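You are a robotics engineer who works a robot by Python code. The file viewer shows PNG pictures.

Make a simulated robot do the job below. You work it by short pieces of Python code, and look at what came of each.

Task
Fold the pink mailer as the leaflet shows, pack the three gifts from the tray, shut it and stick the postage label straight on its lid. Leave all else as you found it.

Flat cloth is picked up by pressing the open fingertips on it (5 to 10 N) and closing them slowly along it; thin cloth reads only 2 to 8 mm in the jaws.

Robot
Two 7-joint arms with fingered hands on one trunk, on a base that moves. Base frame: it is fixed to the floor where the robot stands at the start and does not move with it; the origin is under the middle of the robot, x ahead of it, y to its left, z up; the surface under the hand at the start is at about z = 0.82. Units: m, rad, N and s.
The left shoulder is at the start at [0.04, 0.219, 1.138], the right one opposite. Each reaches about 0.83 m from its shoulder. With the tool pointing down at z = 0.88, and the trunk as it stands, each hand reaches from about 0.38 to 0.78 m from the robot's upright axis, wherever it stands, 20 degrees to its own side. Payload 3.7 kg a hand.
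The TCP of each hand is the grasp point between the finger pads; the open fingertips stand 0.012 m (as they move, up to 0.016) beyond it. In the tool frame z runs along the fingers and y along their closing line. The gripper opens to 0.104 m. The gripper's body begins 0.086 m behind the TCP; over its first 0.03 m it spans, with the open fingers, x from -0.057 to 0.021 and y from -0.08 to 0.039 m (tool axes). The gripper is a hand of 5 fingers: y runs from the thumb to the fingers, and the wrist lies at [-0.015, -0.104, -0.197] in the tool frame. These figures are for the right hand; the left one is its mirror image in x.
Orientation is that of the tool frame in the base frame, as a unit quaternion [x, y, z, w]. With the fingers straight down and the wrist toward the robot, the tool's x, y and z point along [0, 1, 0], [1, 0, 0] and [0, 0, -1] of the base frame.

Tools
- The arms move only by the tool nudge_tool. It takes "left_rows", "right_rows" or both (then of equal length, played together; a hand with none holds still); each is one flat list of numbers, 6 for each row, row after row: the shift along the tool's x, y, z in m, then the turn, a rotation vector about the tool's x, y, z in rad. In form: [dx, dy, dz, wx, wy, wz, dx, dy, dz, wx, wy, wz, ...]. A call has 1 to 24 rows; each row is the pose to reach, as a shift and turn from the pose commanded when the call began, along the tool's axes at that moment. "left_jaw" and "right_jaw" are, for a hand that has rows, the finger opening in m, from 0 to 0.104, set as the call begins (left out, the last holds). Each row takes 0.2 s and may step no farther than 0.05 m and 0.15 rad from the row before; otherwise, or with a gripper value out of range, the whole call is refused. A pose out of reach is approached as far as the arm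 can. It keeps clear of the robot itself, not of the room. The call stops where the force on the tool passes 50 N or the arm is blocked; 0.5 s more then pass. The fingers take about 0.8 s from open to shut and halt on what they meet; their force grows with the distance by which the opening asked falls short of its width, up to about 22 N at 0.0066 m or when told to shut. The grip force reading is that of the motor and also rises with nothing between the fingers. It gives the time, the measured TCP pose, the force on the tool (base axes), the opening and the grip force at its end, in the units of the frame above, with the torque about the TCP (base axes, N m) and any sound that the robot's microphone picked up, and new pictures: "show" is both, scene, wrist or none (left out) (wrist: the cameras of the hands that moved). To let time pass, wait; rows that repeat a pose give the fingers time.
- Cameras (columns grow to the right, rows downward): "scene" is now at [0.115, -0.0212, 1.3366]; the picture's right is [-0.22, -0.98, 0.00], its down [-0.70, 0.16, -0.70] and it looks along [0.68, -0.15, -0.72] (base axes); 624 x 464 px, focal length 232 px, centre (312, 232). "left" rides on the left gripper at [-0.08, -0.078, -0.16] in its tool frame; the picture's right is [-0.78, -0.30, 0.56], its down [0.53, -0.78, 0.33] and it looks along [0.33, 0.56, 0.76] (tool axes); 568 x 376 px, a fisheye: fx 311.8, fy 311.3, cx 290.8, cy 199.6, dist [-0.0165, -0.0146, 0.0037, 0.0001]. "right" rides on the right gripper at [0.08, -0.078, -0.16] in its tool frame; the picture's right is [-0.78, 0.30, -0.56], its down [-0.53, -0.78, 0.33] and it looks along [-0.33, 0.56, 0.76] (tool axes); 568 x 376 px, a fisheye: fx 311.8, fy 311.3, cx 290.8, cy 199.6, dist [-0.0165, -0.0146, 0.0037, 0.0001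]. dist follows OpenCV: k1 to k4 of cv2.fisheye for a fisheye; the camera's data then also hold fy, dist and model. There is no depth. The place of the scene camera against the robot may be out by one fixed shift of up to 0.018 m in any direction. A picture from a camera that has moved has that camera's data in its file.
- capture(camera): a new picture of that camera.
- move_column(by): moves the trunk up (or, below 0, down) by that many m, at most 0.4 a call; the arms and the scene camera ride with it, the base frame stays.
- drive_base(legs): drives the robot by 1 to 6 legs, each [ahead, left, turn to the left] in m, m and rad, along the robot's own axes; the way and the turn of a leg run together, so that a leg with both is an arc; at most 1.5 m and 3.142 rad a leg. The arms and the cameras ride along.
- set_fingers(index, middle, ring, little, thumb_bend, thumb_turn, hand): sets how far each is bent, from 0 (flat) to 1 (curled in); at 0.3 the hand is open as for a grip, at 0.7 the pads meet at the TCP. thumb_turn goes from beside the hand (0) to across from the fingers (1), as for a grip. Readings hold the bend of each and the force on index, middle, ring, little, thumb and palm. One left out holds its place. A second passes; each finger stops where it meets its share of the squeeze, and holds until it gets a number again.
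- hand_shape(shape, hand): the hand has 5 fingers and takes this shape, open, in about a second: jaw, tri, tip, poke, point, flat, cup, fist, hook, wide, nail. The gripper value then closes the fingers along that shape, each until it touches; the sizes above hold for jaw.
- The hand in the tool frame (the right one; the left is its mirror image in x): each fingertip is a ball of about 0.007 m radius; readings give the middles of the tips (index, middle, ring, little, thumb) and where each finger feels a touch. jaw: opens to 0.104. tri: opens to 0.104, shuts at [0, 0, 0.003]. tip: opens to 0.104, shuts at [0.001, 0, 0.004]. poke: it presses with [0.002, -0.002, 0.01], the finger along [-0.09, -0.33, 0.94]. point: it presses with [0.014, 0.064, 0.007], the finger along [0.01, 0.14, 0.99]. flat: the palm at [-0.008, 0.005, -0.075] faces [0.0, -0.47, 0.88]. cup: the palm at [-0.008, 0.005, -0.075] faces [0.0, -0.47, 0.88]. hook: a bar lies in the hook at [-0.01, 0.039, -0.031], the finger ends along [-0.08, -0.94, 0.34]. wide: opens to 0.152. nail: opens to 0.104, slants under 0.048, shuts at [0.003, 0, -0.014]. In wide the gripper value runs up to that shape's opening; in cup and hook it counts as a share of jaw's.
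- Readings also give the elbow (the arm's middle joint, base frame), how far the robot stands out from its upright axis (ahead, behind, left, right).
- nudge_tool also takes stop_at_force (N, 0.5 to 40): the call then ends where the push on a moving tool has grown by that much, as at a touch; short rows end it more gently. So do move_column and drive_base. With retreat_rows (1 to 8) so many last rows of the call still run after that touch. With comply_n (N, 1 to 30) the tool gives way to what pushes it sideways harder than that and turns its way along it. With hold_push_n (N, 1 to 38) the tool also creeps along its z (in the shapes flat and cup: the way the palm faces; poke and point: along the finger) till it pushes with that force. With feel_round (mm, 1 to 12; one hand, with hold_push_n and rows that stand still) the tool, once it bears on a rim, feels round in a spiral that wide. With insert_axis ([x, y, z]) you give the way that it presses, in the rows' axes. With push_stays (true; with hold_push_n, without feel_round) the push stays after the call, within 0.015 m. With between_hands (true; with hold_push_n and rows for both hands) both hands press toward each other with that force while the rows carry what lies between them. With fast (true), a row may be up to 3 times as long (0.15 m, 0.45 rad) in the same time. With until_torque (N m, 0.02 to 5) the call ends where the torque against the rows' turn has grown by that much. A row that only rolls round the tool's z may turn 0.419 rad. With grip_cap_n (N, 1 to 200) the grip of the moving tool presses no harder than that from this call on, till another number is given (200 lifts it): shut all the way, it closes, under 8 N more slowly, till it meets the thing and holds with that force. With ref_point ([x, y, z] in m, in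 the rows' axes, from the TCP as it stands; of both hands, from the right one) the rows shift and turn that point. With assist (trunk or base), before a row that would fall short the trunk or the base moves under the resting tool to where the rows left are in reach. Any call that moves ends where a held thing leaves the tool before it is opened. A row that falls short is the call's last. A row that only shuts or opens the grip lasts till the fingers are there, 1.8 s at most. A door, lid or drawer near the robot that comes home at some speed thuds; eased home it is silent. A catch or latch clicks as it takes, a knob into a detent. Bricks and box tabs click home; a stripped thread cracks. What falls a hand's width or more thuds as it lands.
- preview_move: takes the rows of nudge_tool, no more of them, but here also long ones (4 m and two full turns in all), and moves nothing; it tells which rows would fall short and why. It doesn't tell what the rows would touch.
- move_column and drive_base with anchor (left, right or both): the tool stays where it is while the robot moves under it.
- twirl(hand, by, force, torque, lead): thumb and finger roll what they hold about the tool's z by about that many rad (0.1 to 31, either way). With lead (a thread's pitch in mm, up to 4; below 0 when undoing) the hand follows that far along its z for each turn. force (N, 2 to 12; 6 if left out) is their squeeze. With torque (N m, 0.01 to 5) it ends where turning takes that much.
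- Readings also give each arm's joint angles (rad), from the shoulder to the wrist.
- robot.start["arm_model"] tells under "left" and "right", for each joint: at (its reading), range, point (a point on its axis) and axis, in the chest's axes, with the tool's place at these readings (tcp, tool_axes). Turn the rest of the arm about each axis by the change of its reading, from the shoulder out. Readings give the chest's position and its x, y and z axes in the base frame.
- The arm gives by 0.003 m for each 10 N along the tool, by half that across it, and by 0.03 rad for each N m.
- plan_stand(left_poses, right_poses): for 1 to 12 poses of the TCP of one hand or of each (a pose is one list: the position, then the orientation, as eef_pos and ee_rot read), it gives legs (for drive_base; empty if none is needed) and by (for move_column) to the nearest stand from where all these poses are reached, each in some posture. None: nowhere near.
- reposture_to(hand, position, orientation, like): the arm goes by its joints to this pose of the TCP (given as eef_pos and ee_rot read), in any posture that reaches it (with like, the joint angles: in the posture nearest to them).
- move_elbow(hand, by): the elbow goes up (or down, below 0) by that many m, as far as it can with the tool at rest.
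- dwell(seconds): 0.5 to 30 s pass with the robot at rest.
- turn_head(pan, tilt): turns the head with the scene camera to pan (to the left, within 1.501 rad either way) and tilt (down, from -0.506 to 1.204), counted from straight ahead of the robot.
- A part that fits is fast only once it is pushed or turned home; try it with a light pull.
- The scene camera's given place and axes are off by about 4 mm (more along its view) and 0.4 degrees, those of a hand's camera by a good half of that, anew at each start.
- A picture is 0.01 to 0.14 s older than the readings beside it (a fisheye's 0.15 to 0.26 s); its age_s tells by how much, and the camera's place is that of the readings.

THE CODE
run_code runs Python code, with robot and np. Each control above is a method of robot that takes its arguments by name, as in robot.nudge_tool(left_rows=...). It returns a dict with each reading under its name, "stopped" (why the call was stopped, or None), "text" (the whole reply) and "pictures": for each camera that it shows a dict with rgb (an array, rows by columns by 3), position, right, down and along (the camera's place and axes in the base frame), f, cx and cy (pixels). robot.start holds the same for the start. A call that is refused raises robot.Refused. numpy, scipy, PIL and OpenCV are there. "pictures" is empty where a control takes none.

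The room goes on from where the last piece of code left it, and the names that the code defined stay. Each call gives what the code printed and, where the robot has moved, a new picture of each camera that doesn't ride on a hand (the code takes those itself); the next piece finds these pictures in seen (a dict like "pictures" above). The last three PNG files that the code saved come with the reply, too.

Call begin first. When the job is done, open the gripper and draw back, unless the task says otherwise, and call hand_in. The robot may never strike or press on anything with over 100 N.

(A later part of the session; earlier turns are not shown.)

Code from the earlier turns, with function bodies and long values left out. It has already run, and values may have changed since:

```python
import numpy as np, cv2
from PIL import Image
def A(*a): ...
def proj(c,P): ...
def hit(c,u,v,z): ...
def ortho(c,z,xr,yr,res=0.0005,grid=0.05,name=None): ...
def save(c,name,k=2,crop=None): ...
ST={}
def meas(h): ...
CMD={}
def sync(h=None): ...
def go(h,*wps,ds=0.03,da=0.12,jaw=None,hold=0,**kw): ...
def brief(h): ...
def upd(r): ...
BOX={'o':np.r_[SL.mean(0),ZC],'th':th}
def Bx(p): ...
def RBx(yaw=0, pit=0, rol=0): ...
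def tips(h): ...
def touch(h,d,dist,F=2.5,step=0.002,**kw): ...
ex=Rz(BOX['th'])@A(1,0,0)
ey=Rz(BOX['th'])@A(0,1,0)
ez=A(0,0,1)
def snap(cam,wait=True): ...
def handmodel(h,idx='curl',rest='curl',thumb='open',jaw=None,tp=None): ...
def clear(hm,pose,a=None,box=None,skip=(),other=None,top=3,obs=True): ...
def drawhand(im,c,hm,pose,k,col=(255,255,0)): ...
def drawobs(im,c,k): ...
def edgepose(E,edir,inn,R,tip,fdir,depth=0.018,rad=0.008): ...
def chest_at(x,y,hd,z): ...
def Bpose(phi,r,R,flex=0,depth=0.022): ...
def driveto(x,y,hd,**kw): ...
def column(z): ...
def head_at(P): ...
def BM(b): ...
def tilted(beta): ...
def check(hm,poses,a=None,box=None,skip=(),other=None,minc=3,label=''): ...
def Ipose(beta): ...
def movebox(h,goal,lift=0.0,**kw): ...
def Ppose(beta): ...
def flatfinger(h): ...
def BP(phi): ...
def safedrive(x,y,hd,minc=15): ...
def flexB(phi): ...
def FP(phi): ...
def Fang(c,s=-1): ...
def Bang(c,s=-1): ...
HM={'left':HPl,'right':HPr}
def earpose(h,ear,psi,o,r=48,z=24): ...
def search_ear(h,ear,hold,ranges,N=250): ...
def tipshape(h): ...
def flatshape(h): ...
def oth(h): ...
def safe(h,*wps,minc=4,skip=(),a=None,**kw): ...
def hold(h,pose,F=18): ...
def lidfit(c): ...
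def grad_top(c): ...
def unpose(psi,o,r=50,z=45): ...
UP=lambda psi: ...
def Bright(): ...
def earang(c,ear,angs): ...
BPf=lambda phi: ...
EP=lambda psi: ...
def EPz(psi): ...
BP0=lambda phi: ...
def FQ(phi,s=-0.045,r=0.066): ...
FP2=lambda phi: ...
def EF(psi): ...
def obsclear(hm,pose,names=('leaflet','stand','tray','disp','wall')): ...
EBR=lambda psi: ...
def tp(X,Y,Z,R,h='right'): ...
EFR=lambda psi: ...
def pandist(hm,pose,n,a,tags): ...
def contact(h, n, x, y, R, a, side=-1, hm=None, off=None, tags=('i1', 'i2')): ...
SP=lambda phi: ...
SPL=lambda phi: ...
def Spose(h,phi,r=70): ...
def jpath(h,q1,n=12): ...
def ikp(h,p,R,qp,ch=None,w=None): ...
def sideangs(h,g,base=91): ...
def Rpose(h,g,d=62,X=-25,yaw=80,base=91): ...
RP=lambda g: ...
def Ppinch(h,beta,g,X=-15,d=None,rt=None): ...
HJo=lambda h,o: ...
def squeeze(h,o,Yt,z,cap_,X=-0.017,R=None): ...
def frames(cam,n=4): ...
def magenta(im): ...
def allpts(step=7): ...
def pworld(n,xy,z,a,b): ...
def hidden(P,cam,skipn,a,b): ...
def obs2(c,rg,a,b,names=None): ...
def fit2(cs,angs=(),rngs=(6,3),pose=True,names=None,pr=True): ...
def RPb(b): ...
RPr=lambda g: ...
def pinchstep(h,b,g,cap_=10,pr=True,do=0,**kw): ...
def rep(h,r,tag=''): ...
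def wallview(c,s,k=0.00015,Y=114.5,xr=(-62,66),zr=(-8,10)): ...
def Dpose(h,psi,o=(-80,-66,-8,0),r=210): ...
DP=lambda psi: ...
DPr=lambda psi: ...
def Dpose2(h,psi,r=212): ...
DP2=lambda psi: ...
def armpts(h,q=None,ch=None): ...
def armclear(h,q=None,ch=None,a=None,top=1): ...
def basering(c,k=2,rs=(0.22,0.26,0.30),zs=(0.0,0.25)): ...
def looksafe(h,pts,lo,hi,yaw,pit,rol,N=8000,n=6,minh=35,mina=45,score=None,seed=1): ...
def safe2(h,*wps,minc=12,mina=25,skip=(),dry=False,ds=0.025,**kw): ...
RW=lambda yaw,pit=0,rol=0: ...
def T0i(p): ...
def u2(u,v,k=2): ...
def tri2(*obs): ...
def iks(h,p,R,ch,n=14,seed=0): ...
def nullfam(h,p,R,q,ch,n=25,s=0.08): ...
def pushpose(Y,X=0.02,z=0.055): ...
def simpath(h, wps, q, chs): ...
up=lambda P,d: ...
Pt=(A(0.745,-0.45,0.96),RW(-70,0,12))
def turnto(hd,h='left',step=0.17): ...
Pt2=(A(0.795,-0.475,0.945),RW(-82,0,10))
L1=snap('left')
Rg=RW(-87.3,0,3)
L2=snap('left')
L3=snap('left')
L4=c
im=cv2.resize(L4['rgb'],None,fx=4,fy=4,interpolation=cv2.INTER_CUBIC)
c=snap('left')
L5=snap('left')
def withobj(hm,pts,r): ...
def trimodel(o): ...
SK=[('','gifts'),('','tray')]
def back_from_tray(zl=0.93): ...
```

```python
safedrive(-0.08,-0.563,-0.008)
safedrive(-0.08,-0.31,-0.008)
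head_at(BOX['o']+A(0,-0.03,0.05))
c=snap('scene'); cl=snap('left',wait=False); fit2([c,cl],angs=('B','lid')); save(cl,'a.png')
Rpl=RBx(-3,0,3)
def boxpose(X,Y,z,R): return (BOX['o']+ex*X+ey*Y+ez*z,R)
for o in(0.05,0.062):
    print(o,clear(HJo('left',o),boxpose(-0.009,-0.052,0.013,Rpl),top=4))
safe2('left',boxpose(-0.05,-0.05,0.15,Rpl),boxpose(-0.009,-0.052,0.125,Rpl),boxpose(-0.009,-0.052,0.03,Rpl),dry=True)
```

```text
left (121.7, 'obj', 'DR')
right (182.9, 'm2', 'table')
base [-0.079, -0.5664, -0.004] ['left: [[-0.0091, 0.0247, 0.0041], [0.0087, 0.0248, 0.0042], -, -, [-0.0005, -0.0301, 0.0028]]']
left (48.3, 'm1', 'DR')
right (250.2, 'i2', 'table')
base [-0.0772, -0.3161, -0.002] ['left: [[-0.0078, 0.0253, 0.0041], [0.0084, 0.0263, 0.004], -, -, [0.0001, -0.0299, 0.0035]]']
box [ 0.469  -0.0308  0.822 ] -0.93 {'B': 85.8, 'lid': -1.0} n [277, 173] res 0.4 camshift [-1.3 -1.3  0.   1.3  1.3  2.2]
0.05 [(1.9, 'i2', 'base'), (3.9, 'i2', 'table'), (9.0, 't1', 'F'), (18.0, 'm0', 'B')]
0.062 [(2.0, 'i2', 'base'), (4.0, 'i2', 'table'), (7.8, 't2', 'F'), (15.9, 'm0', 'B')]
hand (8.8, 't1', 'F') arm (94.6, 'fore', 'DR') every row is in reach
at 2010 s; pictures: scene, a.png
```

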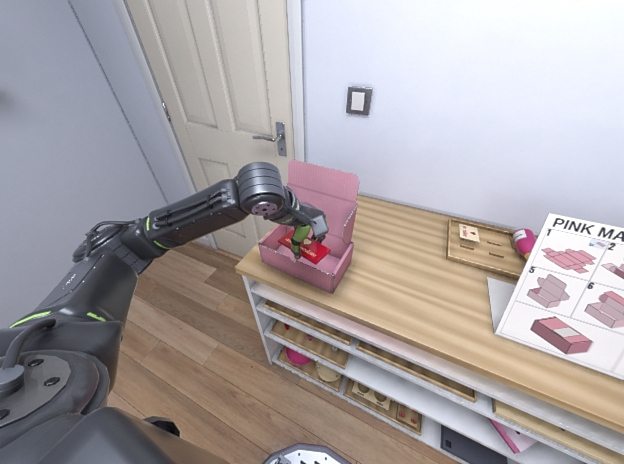

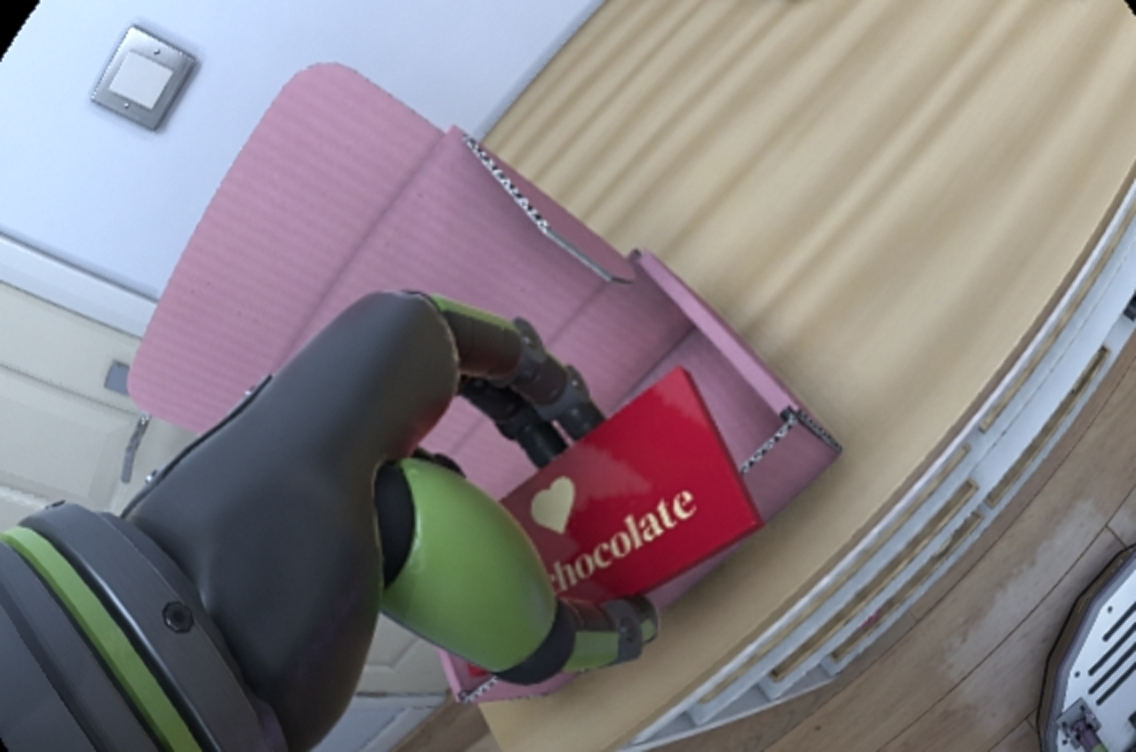

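```python
Rpl=RBx(3,0,3)
safe2('left',boxpose(-0.05,-0.05,0.15,Rpl),boxpose(-0.009,-0.05,0.125,Rpl),minc=6,ds=0.02)
r=go('left',boxpose(-0.009,-0.05,0.035,Rpl),ds=0.01,stop_at_force=2.5)
c=snap('left'); save(c,'a.png')
if not r['stopped']:
    r=touch('left',[0,0,-1],0.03,F=1.5,step=0.0015); print(Bx(meas('left')[0]))
    c=snap('left'); save(c,'b.png')
```

```text
ok hand (16.0, 'obj', 'DR') arm planned (142.3, 'fore', 'DR') now (144.4, 'fore', 'DR')
L p=[ 0.4587 -0.0803  0.8571] err=[-0.4  0.3  0.1] ang=0.007 F=[-0.3, 0.1, 0.0] T=[-0.06, 0.02, -0.01] open=0.0491 ff=[3.9, 4.7, 0.1, 0.1, 8.6, 0.0]
  >> ['left: [[-0.0082, 0.0257, 0.0044], [0.0089, 0.0247, 0.0041], -, -, [0.0001, -0.0301, 0.0032]]']
L p=[ 0.458  -0.0819  0.8362] err=[-1.1 -1.3  9.2] ang=0.005 F=[-0.4, -0.5, -0.2] T=[0.01, 0.0, -0.02] open=0.0480 ff=[4.7, 4.3, 0.0, 0.0, 8.6, 0.0]
  >> ['left: [[-0.0095, 0.0264, 0.0052], [0.0083, 0.0267, 0.0043], -, -, [-0.0002, -0.0293, 0.0031]]', 'stopped in row 17 (left hand): FORCEhe tool got']
[-0.0101 -0.0513  0.0142]
at 2021 s; pictures: scene, a.png, b.png
```

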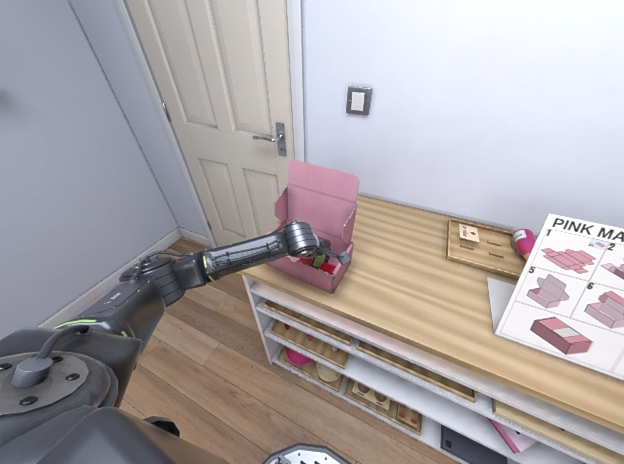

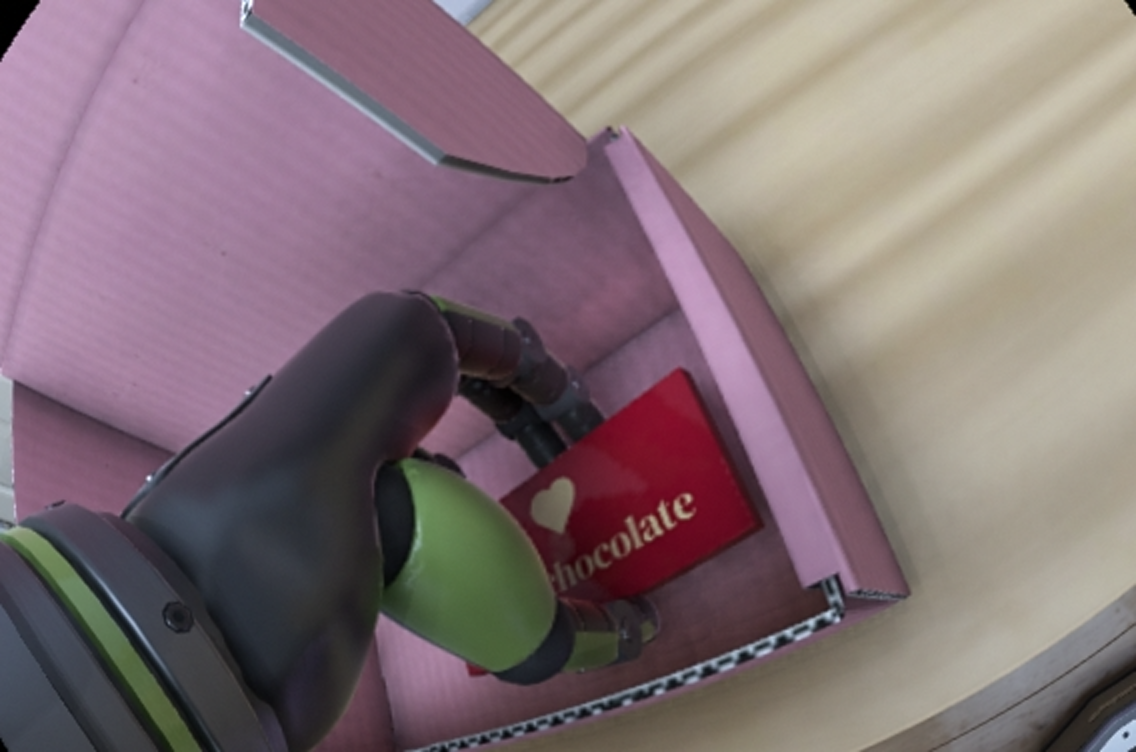

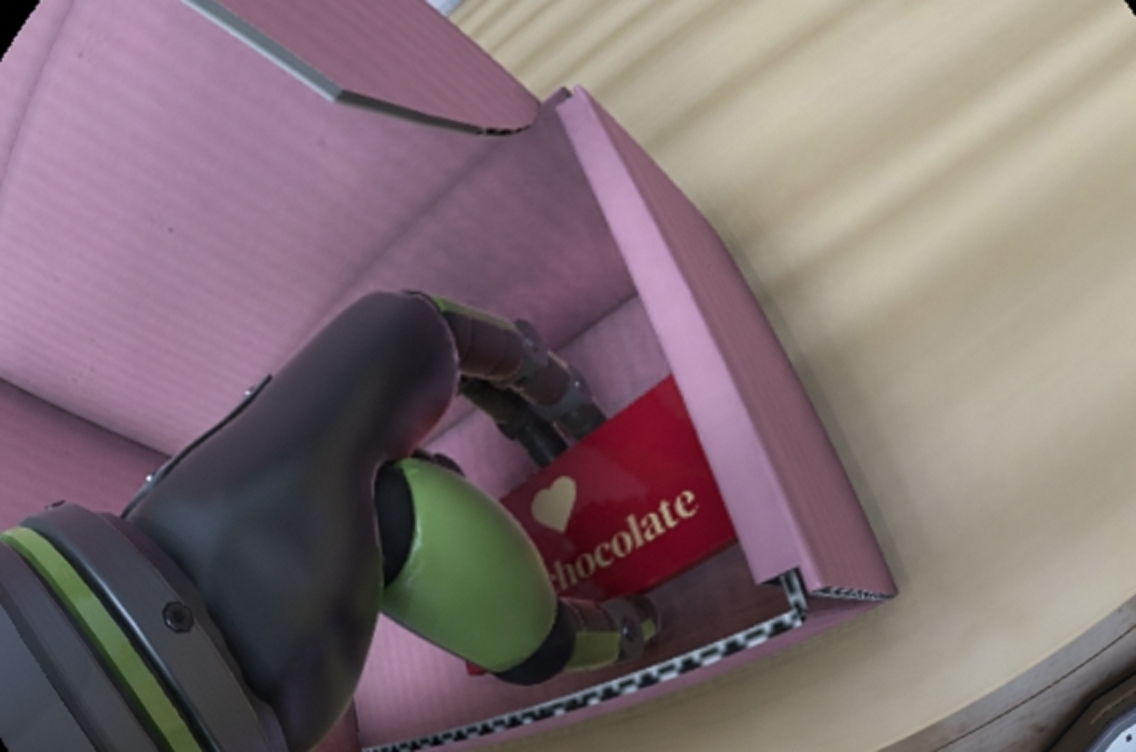

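```python
sync('left'); go('left',CMD['left'][0]-ex*0.003+A(0,0,0.0005),quiet=True)
r=go('left',CMD['left'],jaw=0.06,hold=5,soft=True,grip_cap_n=19)
HM['left']=trimodel(0.06)
r=go('left',CMD['left'][0]+A(0,0,0.02),ds=0.008,stop_at_force=3)
r=go('left',boxpose(-0.009,-0.05,0.12,Rpl),ds=0.015,quiet=True)
safe2('left',boxpose(-0.075,-0.05,0.17,RBx(-8,0,3)),minc=6)
c=snap('left'); save(c,'a.png'); P1=c
```

```text
L p=[ 0.4559 -0.0812  0.8368] err=[0.6 0.6 0.1] ang=0.000 F=[0.3, 0.2, 0.4] T=[0.0, 0.01, -0.02] open=0.0600 ff=[0.0, 0.0, 0.0, 0.0, 0.1, 0.0] meanF=[-0.04, -0.17, -0.08]
L p=[ 0.4555 -0.0798  0.8576] err=[0.2 2.  0.9] ang=0.000 F=[0.4, 0.1, 0.1] T=[-0.01, 0.0, 0.01] open=0.0600 ff=[0.0, 0.0, 0.0, 0.1, 0.1, 0.0]
ok hand (37.8, 't3', 'F') arm planned (155.5, 'fore', 'DR') now (225.3, 'fore', 'DR')
at 2029 s; pictures: scene, a.png
```

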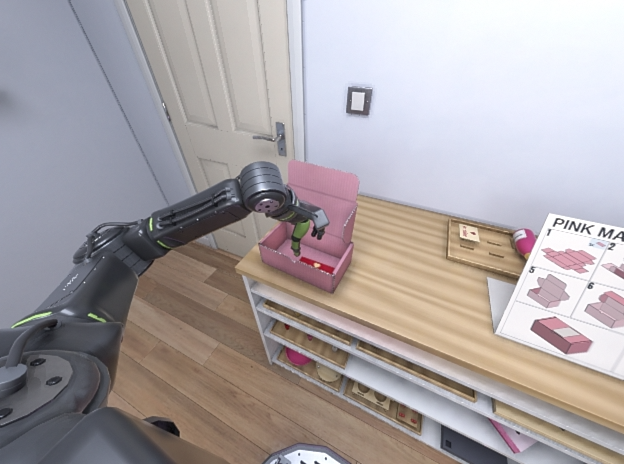

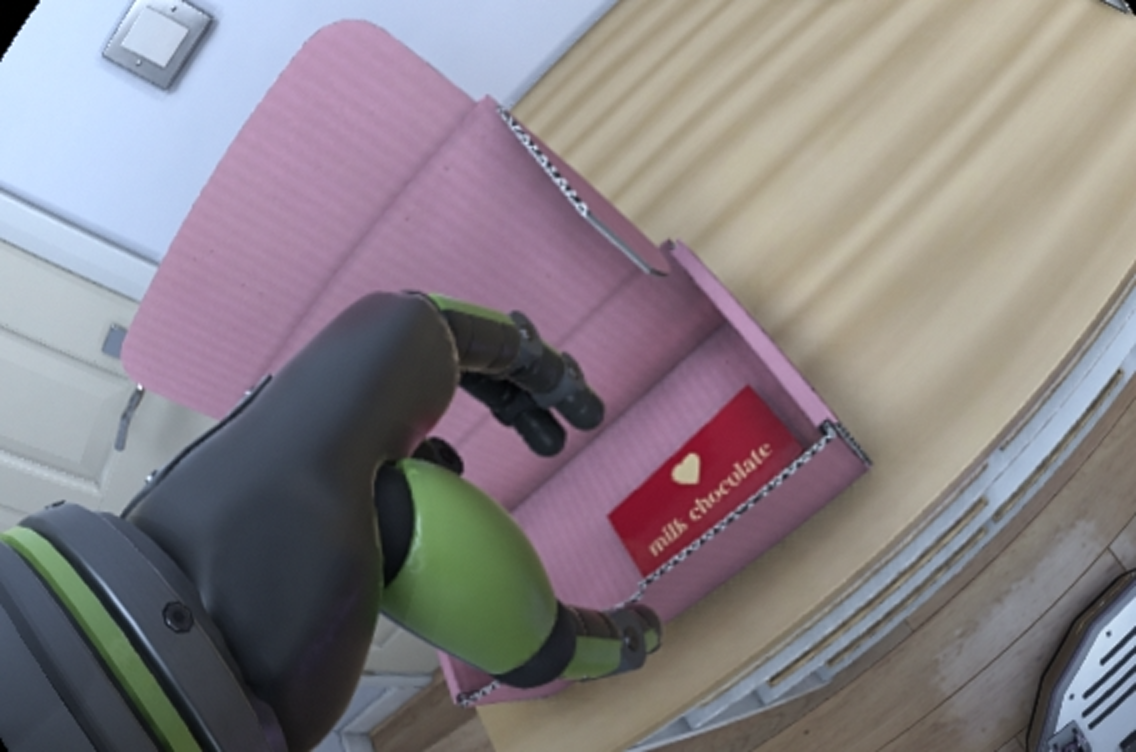

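```python
for u,v in((749,385),(608,516)): print(Bx(hit(P1,*u2(u,v),0.829)))
def to_tray(y=-0.565):
    x0,y0,h0=ST['robot x, y, heading']
    safe2('left',(A(x0+0.455,y0+0.222,1.0),RW(-12,0,4)),minc=8)
    safedrive(x0,y,0.0); safedrive(0.08,y,0.0)
    safe2('left',(A(0.62,-0.38,0.99),RW(-42,0,8)),Pt)
    turnto(-0.33); safe2('left',Pt2); turnto(-0.65)
to_tray()
go('left',CMD['left'],jaw=0.08,hold=4,quiet=True); HM['left']=trimodel(0.08)
Rg=RW(-90,0,0)
hov=(A(0.822,-0.483,0.875),Rg)
safe2('left',hov,(hov[0]-A(0,0,0.037),Rg),dry=True,skip=SK)
```

```text
[ 0.0125 -0.0966  0.007 ]
[0.0066 0.0212 0.007 ]
ok hand (54.6, 'i1', 'DR') arm planned (228.0, 'fore', 'DR') now (236.8, 'fore', 'DR')
left (38.9, 'm1', 'DR')
right (248.4, 'i2', 'table')
base [-0.0819, -0.5631, -0.016] []
left (158.2, 'palm0', 'T')
right (182.0, 'm2', 'table')
base [0.0803, -0.5631, 0.011] []
ok hand (62.2, 'i2', 'gifts') arm planned (62.4, 'upper', 'DR') now (96.4, 'upper', 'DR')
[0.08, -0.5622, -0.164] [ 0.744  -0.4493  0.9604] [ 1.18  0.6  -0.85  1.18  1.32 -1.24 -0.75] (58.2, 'upper', 'DR') None []
[0.0771, -0.5617, -0.33] [ 0.7445 -0.4504  0.962 ] [ 1.04  0.87 -0.76  1.39  1.35 -1.23 -0.65] (36.9, 'upper', 'DR') None []
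ok hand (47.5, 'i2', 'gifts') arm planned (53.1, 'upper', 'DR') now (96.9, 'upper', 'T')
[0.08, -0.5608, -0.503] [ 0.7945 -0.4768  0.9444] [ 1.03  0.92 -0.66  1.1   1.51 -1.31 -1.03] (68.8, 'upper', 'T') None []
[0.0815, -0.5614, -0.65] [ 0.7948 -0.4747  0.9441] [ 0.8   1.18 -0.54  1.25  1.64 -1.23 -0.99] (50.5, 'upper', 'T') None []
hand (6.1, 'm2', 'table') arm (65.9, 'upper', 'T') every row is in reach
at 2051 s; pictures: scene
```

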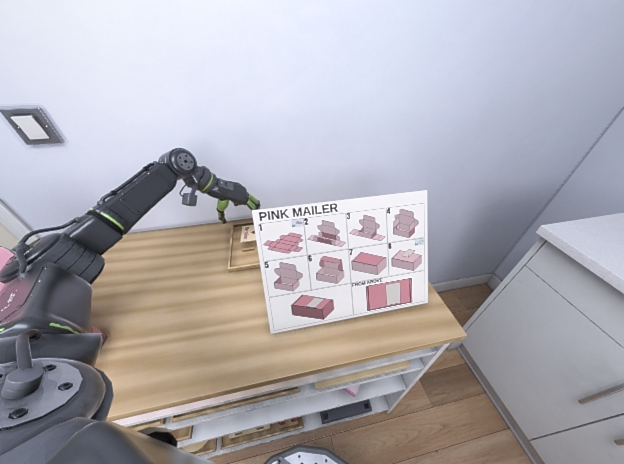

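```python
go('left',CMD['left'],jaw=0.075,hold=3,quiet=True)
Rg=RW(-89,0,0); hov=(A(0.824,-0.484,0.862),Rg)
safe2('left',(A(0.815,-0.483,0.91),Rg),skip=SK); L6=snap('left')
safe2('left',hov,skip=SK); L7=snap('left'); save(L6,'a.png'); save(L7,'b.png'); print(brief('left'),ST['left_joint angles'])
ims=[ortho(c,0.833,(0.76,0.92),(-0.54,-0.40),res=0.0003,grid=0.02) for c in (L6,L7)]
Image.fromarray(np.hstack(ims)).save('c.png')
```

```text
ok hand (78.1, 'm2', 'table') arm planned (68.7, 'upper', 'T') now (82.4, 'fore', 'wall')
ok hand (30.1, 'm2', 'table') arm planned (73.1, 'fore', 'wall') now (73.2, 'fore', 'wall')
L p=[ 0.8251 -0.4866  0.8616] err=[ 0.6 -1.2 -0.1] ang=0.001 F=[0.1, 0.9, -0.3] T=[-0.07, 0.01, 0.0] open=0.0731 ff=[0.0, 0.0, 0.0, 0.0, 0.0, 0.0] meanF=[0.1, 0.24, 0.07] [1.124, 0.81, -0.628, 0.41, 1.55, -1.445, -1.494]
at 2055 s; pictures: scene, a.png, b.png, c.png
```

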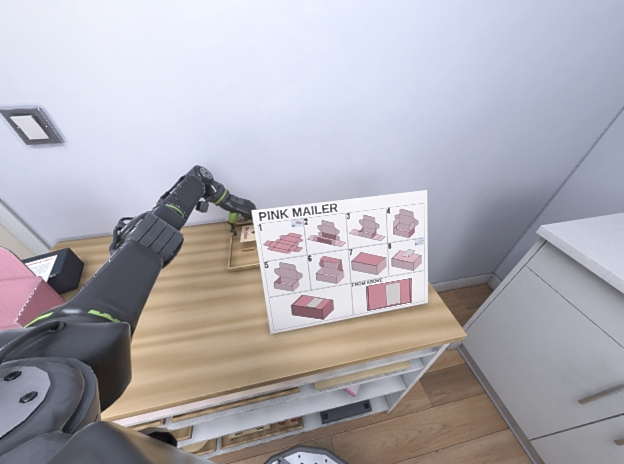

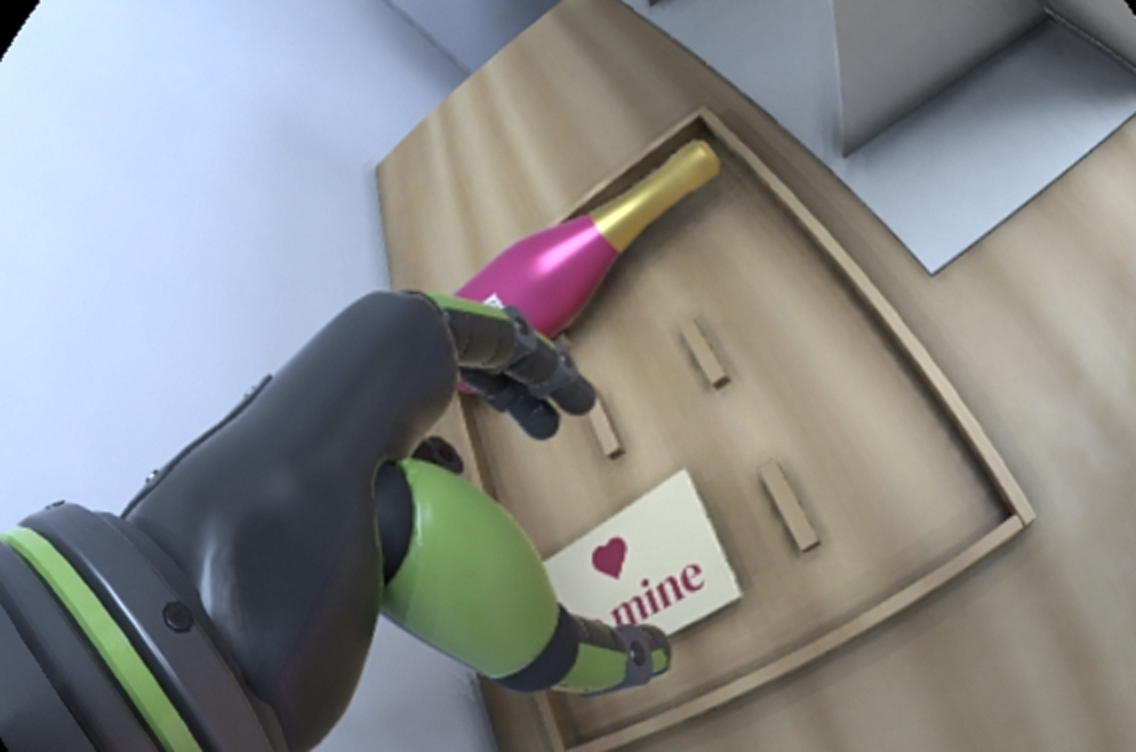

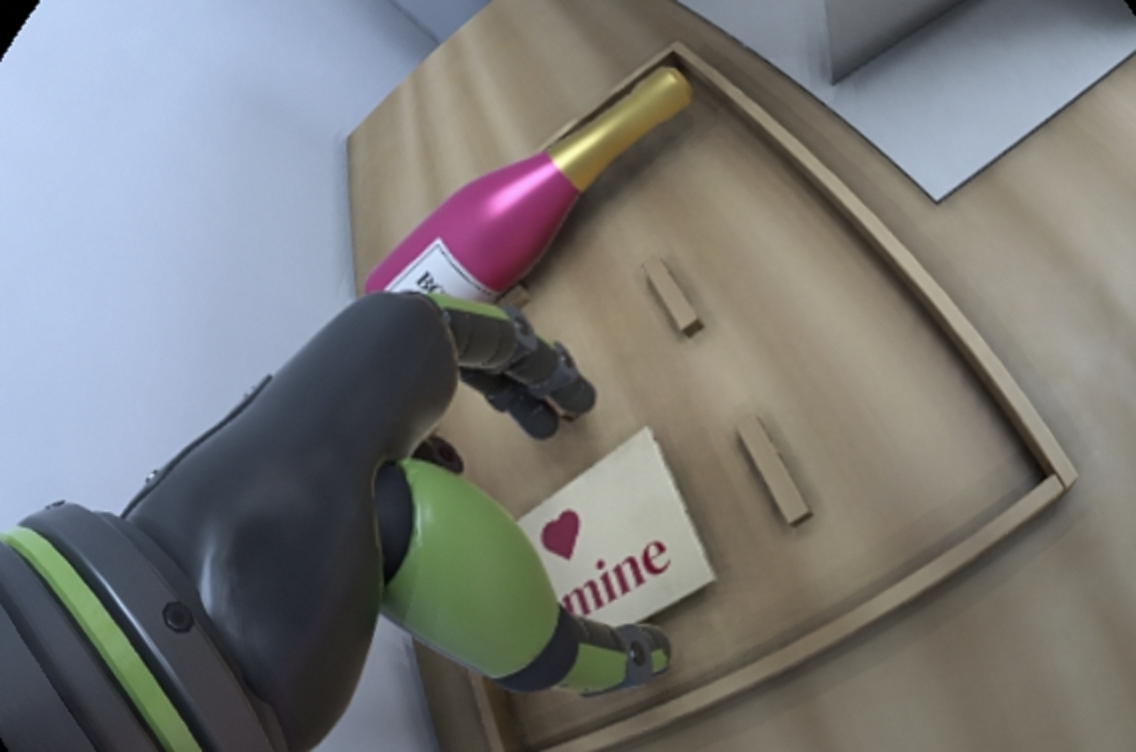

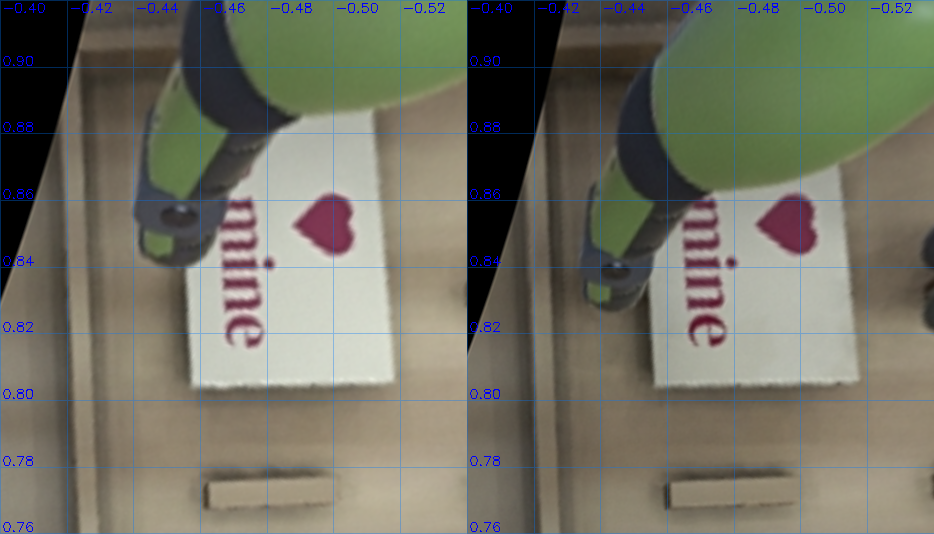

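```python
r=upd(robot.move_column(by=-0.04,anchor='left')); sync(); print(ST['chest position'],ST['left_joint angles'],armclear('left'),meas('left')[0])
go('left',(A(0.823,-0.486,0.853),Rg),ds=0.005,quiet=True)
r=touch('left',[0,0,-1],0.024,F=1.5,step=0.0012); print(tips('left'))
c=snap('left'); save(c,'b.png'); L8=c
print(tri2((L6,684,470),(L7,649,427)),tri2((L6,742,594),(L7,716,578)))
```

```text
[0.0795, -0.5615, 1.1327] [1.148, 0.864, -0.651, 0.529, 1.567, -1.492, -1.395] [(74.2, 'fore', 'wall')] [ 0.825  -0.4866  0.8619]
L p=[ 0.822  -0.4855  0.8385] err=[-1.   0.5  9.5] ang=0.003 F=[-0.4, -0.7, -1.0] T=[0.0, 0.01, 0.01] open=0.0732 ff=[0.0, 0.2, 0.1, 0.1, 0.0, 0.0]
  >> ['stopped in row 15 (left hand): FORCEhe tool got']
[[ 0.8147 -0.5294  0.834 ]
 [ 0.8315 -0.5306  0.8345]
 [ 0.8471 -0.4779  0.8931]
 [ 0.8585 -0.4766  0.9007]
 [ 0.8212 -0.4404  0.836 ]]
(array([ 0.808 , -0.5207,  0.8256]), [0.0003, 0.0003]) (array([ 0.8104, -0.462 ,  0.811 ]), [0.0005, 0.0005])
at 2061 s; pictures: scene, b.png
```

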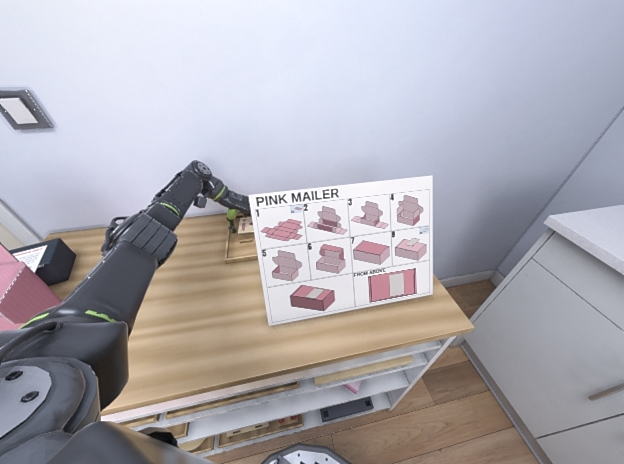

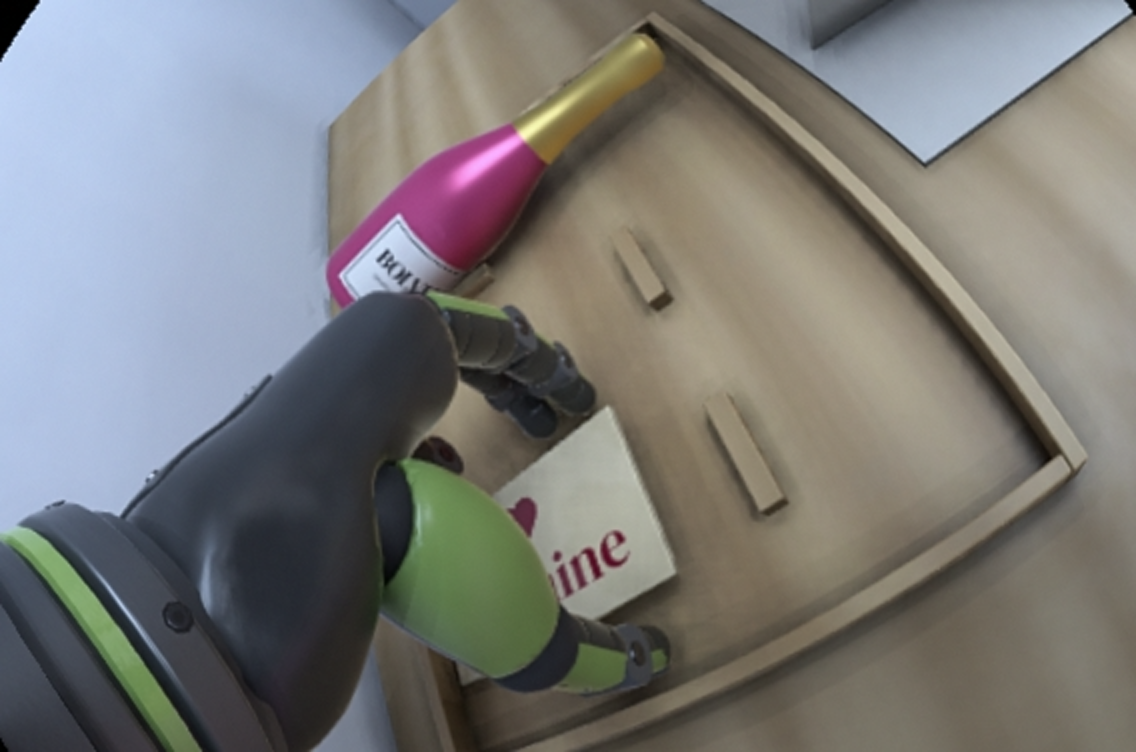

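```python
sync('left')
r=go('left',CMD['left'],jaw=0.0,hold=7,grip_cap_n=6,soft=True); print(ST['left_fingertips'])
c=snap('left'); save(c,'a.png')
if 0.05<ST['left_opening' if 'left_opening' in ST else [k for k in ST if 'left' in k and 'open' in k][0]]:
    r=go('left',CMD['left'][0]+A(0,0,0.02),ds=0.004,soft=True)
    L9=snap('left'); save(L9,'b.png'); print(brief('left'))
```

```text
L p=[ 0.8224 -0.4879  0.8382] err=[ 0.4 -2.4 -0.3] ang=0.000 F=[-0.8, -3.8, 0.5] T=[0.0, -0.01, 0.0] open=0.0334 ff=[0.7, 3.2, 0.1, 0.0, 1.7, 0.1] meanF=[-0.1, -0.55, 0.28]
  >> ['left: [[-0.0116, 0.0311, -0.0355], [0.0076, 0.0111, 0.0053], -, -, [0.0018, -0.0225, 0.002]]']
[[-0.009, 0.0263, 0.0036], [0.0088, 0.016, 0.0035], [0.0242, -0.0073, -0.0609], [0.0363, -0.0076, -0.0675], [-0.0022, -0.026, 0.002]]
at 2065 s; pictures: scene, a.png
```

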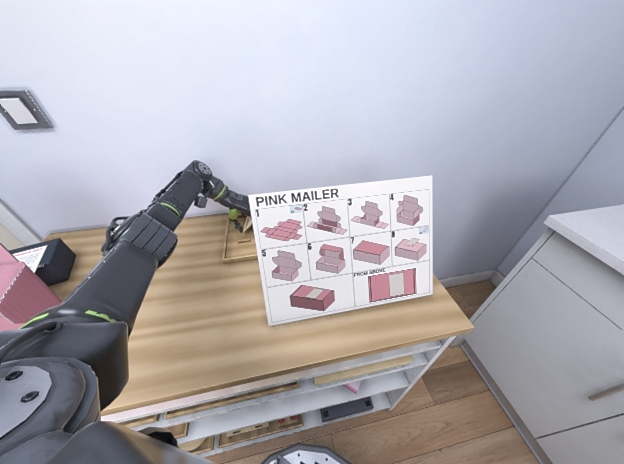

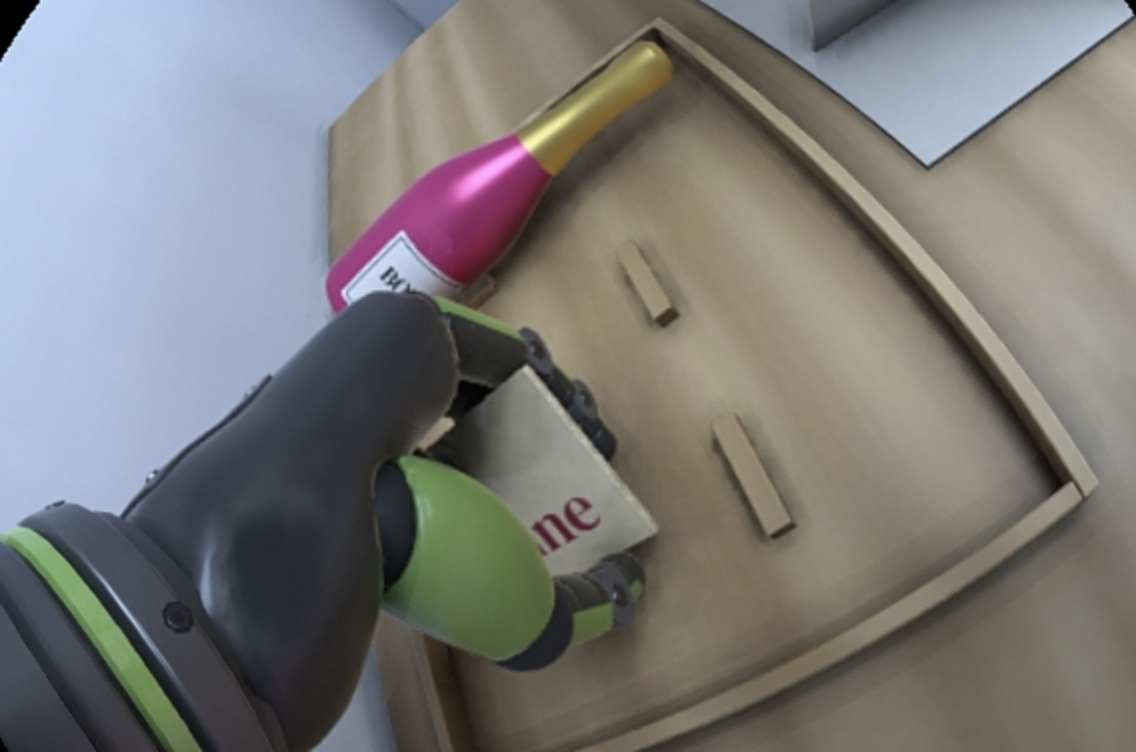

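```python
ims=[]
for j in(0.045,0.058,0.075):
    r=go('left',CMD['left'],jaw=j,hold=4,soft=True,grip_cap_n=6); c=snap('left'); ims.append(cv2.resize(c['rgb'][120:376,190:470],None,fx=2,fy=2,interpolation=cv2.INTER_CUBIC))
Image.fromarray(np.hstack(ims)).save('a.png'); save(c,'b.png'); print(tips('left'))
```

```text
L p=[ 0.8225 -0.4843  0.8372] err=[ 0.5  1.2 -1.3] ang=0.000 F=[-0.9, 0.3, 1.3] T=[0.01, 0.0, 0.05] open=0.0448 ff=[0.1, 0.0, 0.0, 0.1, 1.2, 0.1] meanF=[-0.47, -0.44, 0.14]
  >> ['left: [-, -, -, -, [0.0059, -0.0278, 0.0045]]']
L p=[ 0.8228 -0.4844  0.837 ] err=[ 0.8  1.1 -1.5] ang=0.000 F=[0.0, 0.0, 1.5] T=[-0.05, -0.02, -0.01] open=0.0575 ff=[0.0, 1.6, 0.2, 0.0, 0.0, 0.1] meanF=[-0.23, -0.1, 0.49]
  >> ['left: [-, [0.0135, 0.0347, 0.0107], -, -, -]']
L p=[ 0.8227 -0.4846  0.8375] err=[ 0.7  0.9 -1. ] ang=0.002 F=[-0.3, -0.2, 0.2] T=[-0.04, -0.04, -0.01] open=0.0734 ff=[0.1, 1.0, 0.0, 0.1, 0.0, 0.1] meanF=[-0.23, 0.36, 0.87]
  >> ['left: [-, [0.0111, 0.0494, 0.0106], -, -, -]']
[[ 0.8151 -0.5289  0.8334]
 [ 0.8326 -0.5296  0.8342]
 [ 0.8478 -0.4764  0.8925]
 [ 0.8589 -0.4755  0.899 ]
 [ 0.8216 -0.4394  0.8342]]
at 2079 s; pictures: scene, a.png, b.png
```

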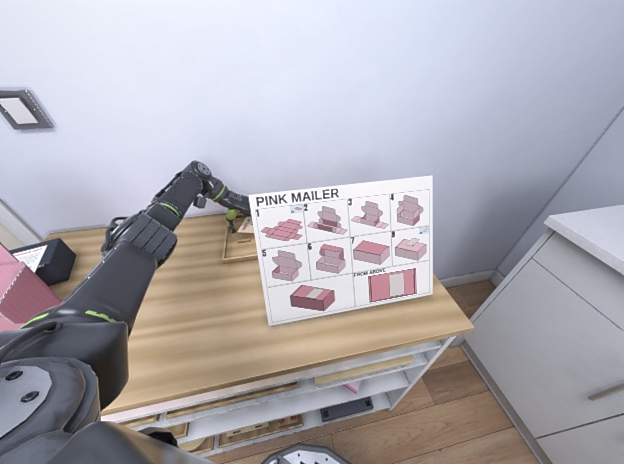

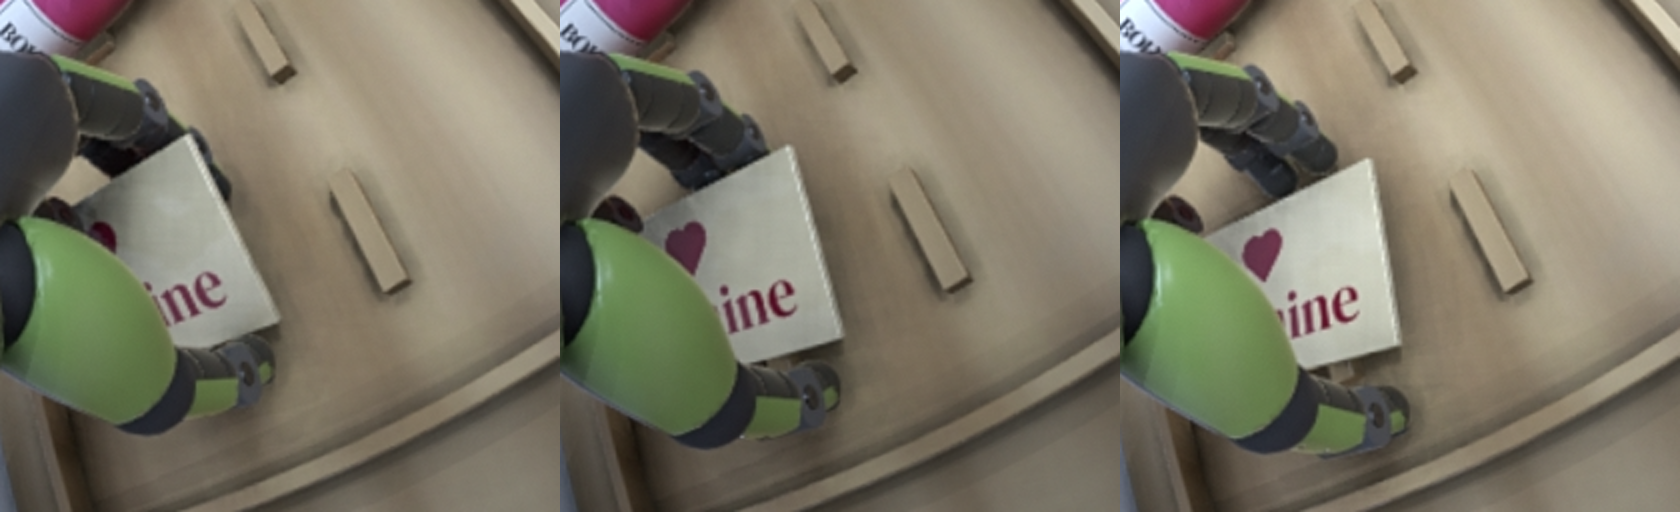

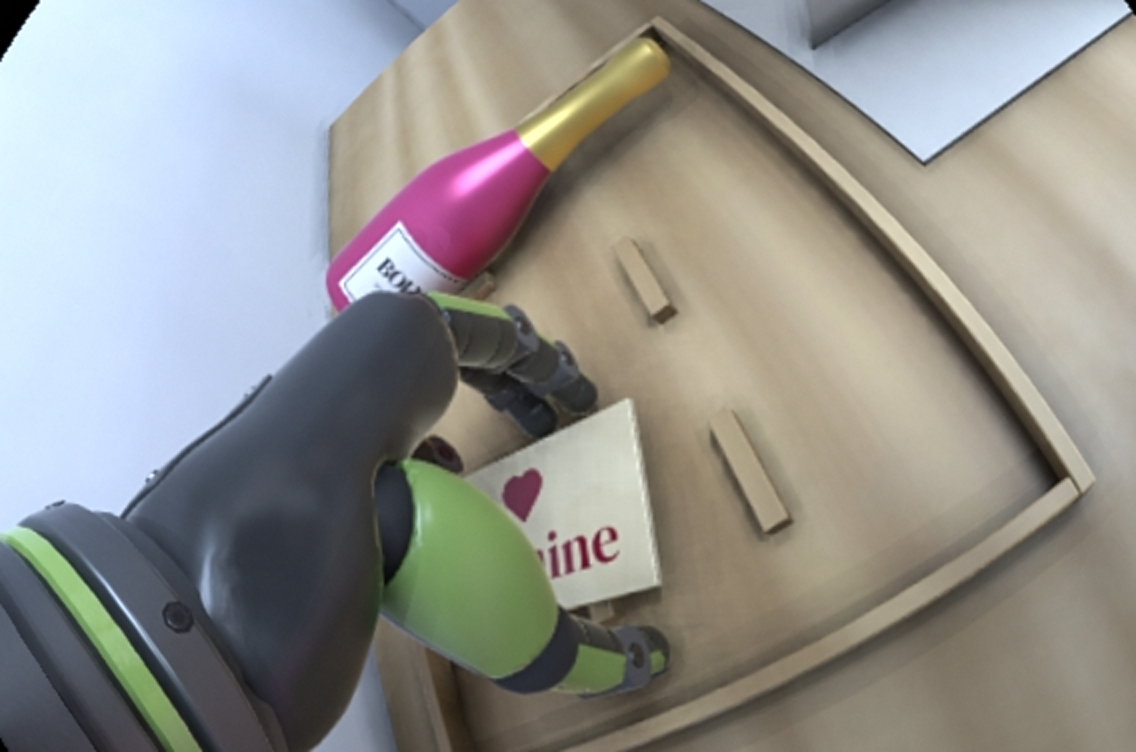

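```python
sync('left'); go('left',CMD['left'][0]+A(0,0,0.04),ds=0.006,quiet=True,soft=True)
Vs=[]
for p,R in((A(0.80,-0.43,0.875),RW(-89,0,0)),(A(0.845,-0.45,0.885),RW(-89,0,14)),(A(0.765,-0.45,0.875),RW(-70,0,12))):
    safe2('left',(p,R),skip=SK); Vs.append(snap('left')); print(Vs[-1]['position'])
for c,n in zip(Vs,'abc'): save(c,n+'.png')
```

```text
ok hand (43.1, 'm2', 'table') arm planned (77.4, 'upper', 'DR') now (71.8, 'upper', 'DR')
[ 0.7161 -0.3553  1.0327]
ok hand (46.4, 'i2', 'table') arm planned (76.7, 'upper', 'DR') now (78.9, 'upper', 'DR')
[ 0.7269 -0.3756  1.0187]
hand (41.6, 'i2', 'table') arm (16.0, 'upper', 'DR') every row is in reach
Traceback (most recent call last):
  File "code198", line 4, in <module>
    safe2('left',(p,R),skip=SK); Vs.append(snap('left')); print(Vs[-1]['position'])
    ~~~~~^^^^^^^^^^^^^^^^^^^^^^
  File "code162", line 12, in safe2
    raise Fault('not safe')
Fault: not safe
at 2084 s; pictures: scene
```

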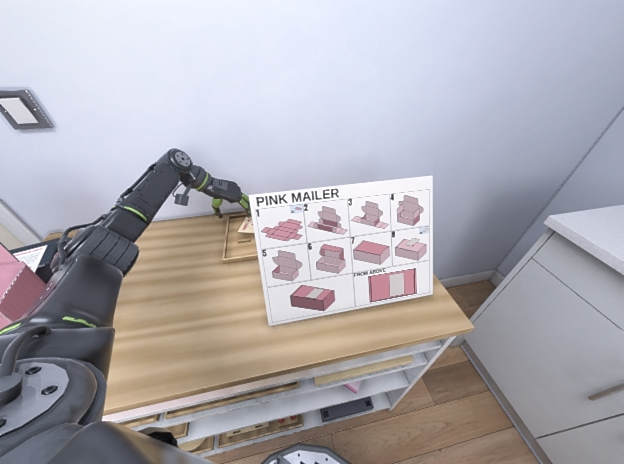

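```python
for p,R in((A(0.86,-0.455,0.875),RW(-89,0,34)),(A(0.85,-0.53,0.89),RW(-89,0,14))):
    safe2('left',(p,R),skip=SK); Vs.append(snap('left')); print(Vs[-1]['position'])
for c,n in zip([Vs[0],Vs[2],Vs[3]],'abc'): save(c,n+'.png')
```

```text
ok hand (39.1, 'i2', 'table') arm planned (32.4, 'upper', 'DR') now (32.4, 'upper', 'DR')
[ 0.7045 -0.383   0.9597]
ok hand (43.1, 'i2', 'table') arm planned (53.2, 'upper', 'DR') now (97.9, 'fore', 'wall')
[ 0.7334 -0.4543  1.0241]
at 2087 s; pictures: scene, a.png, b.png, c.png
```

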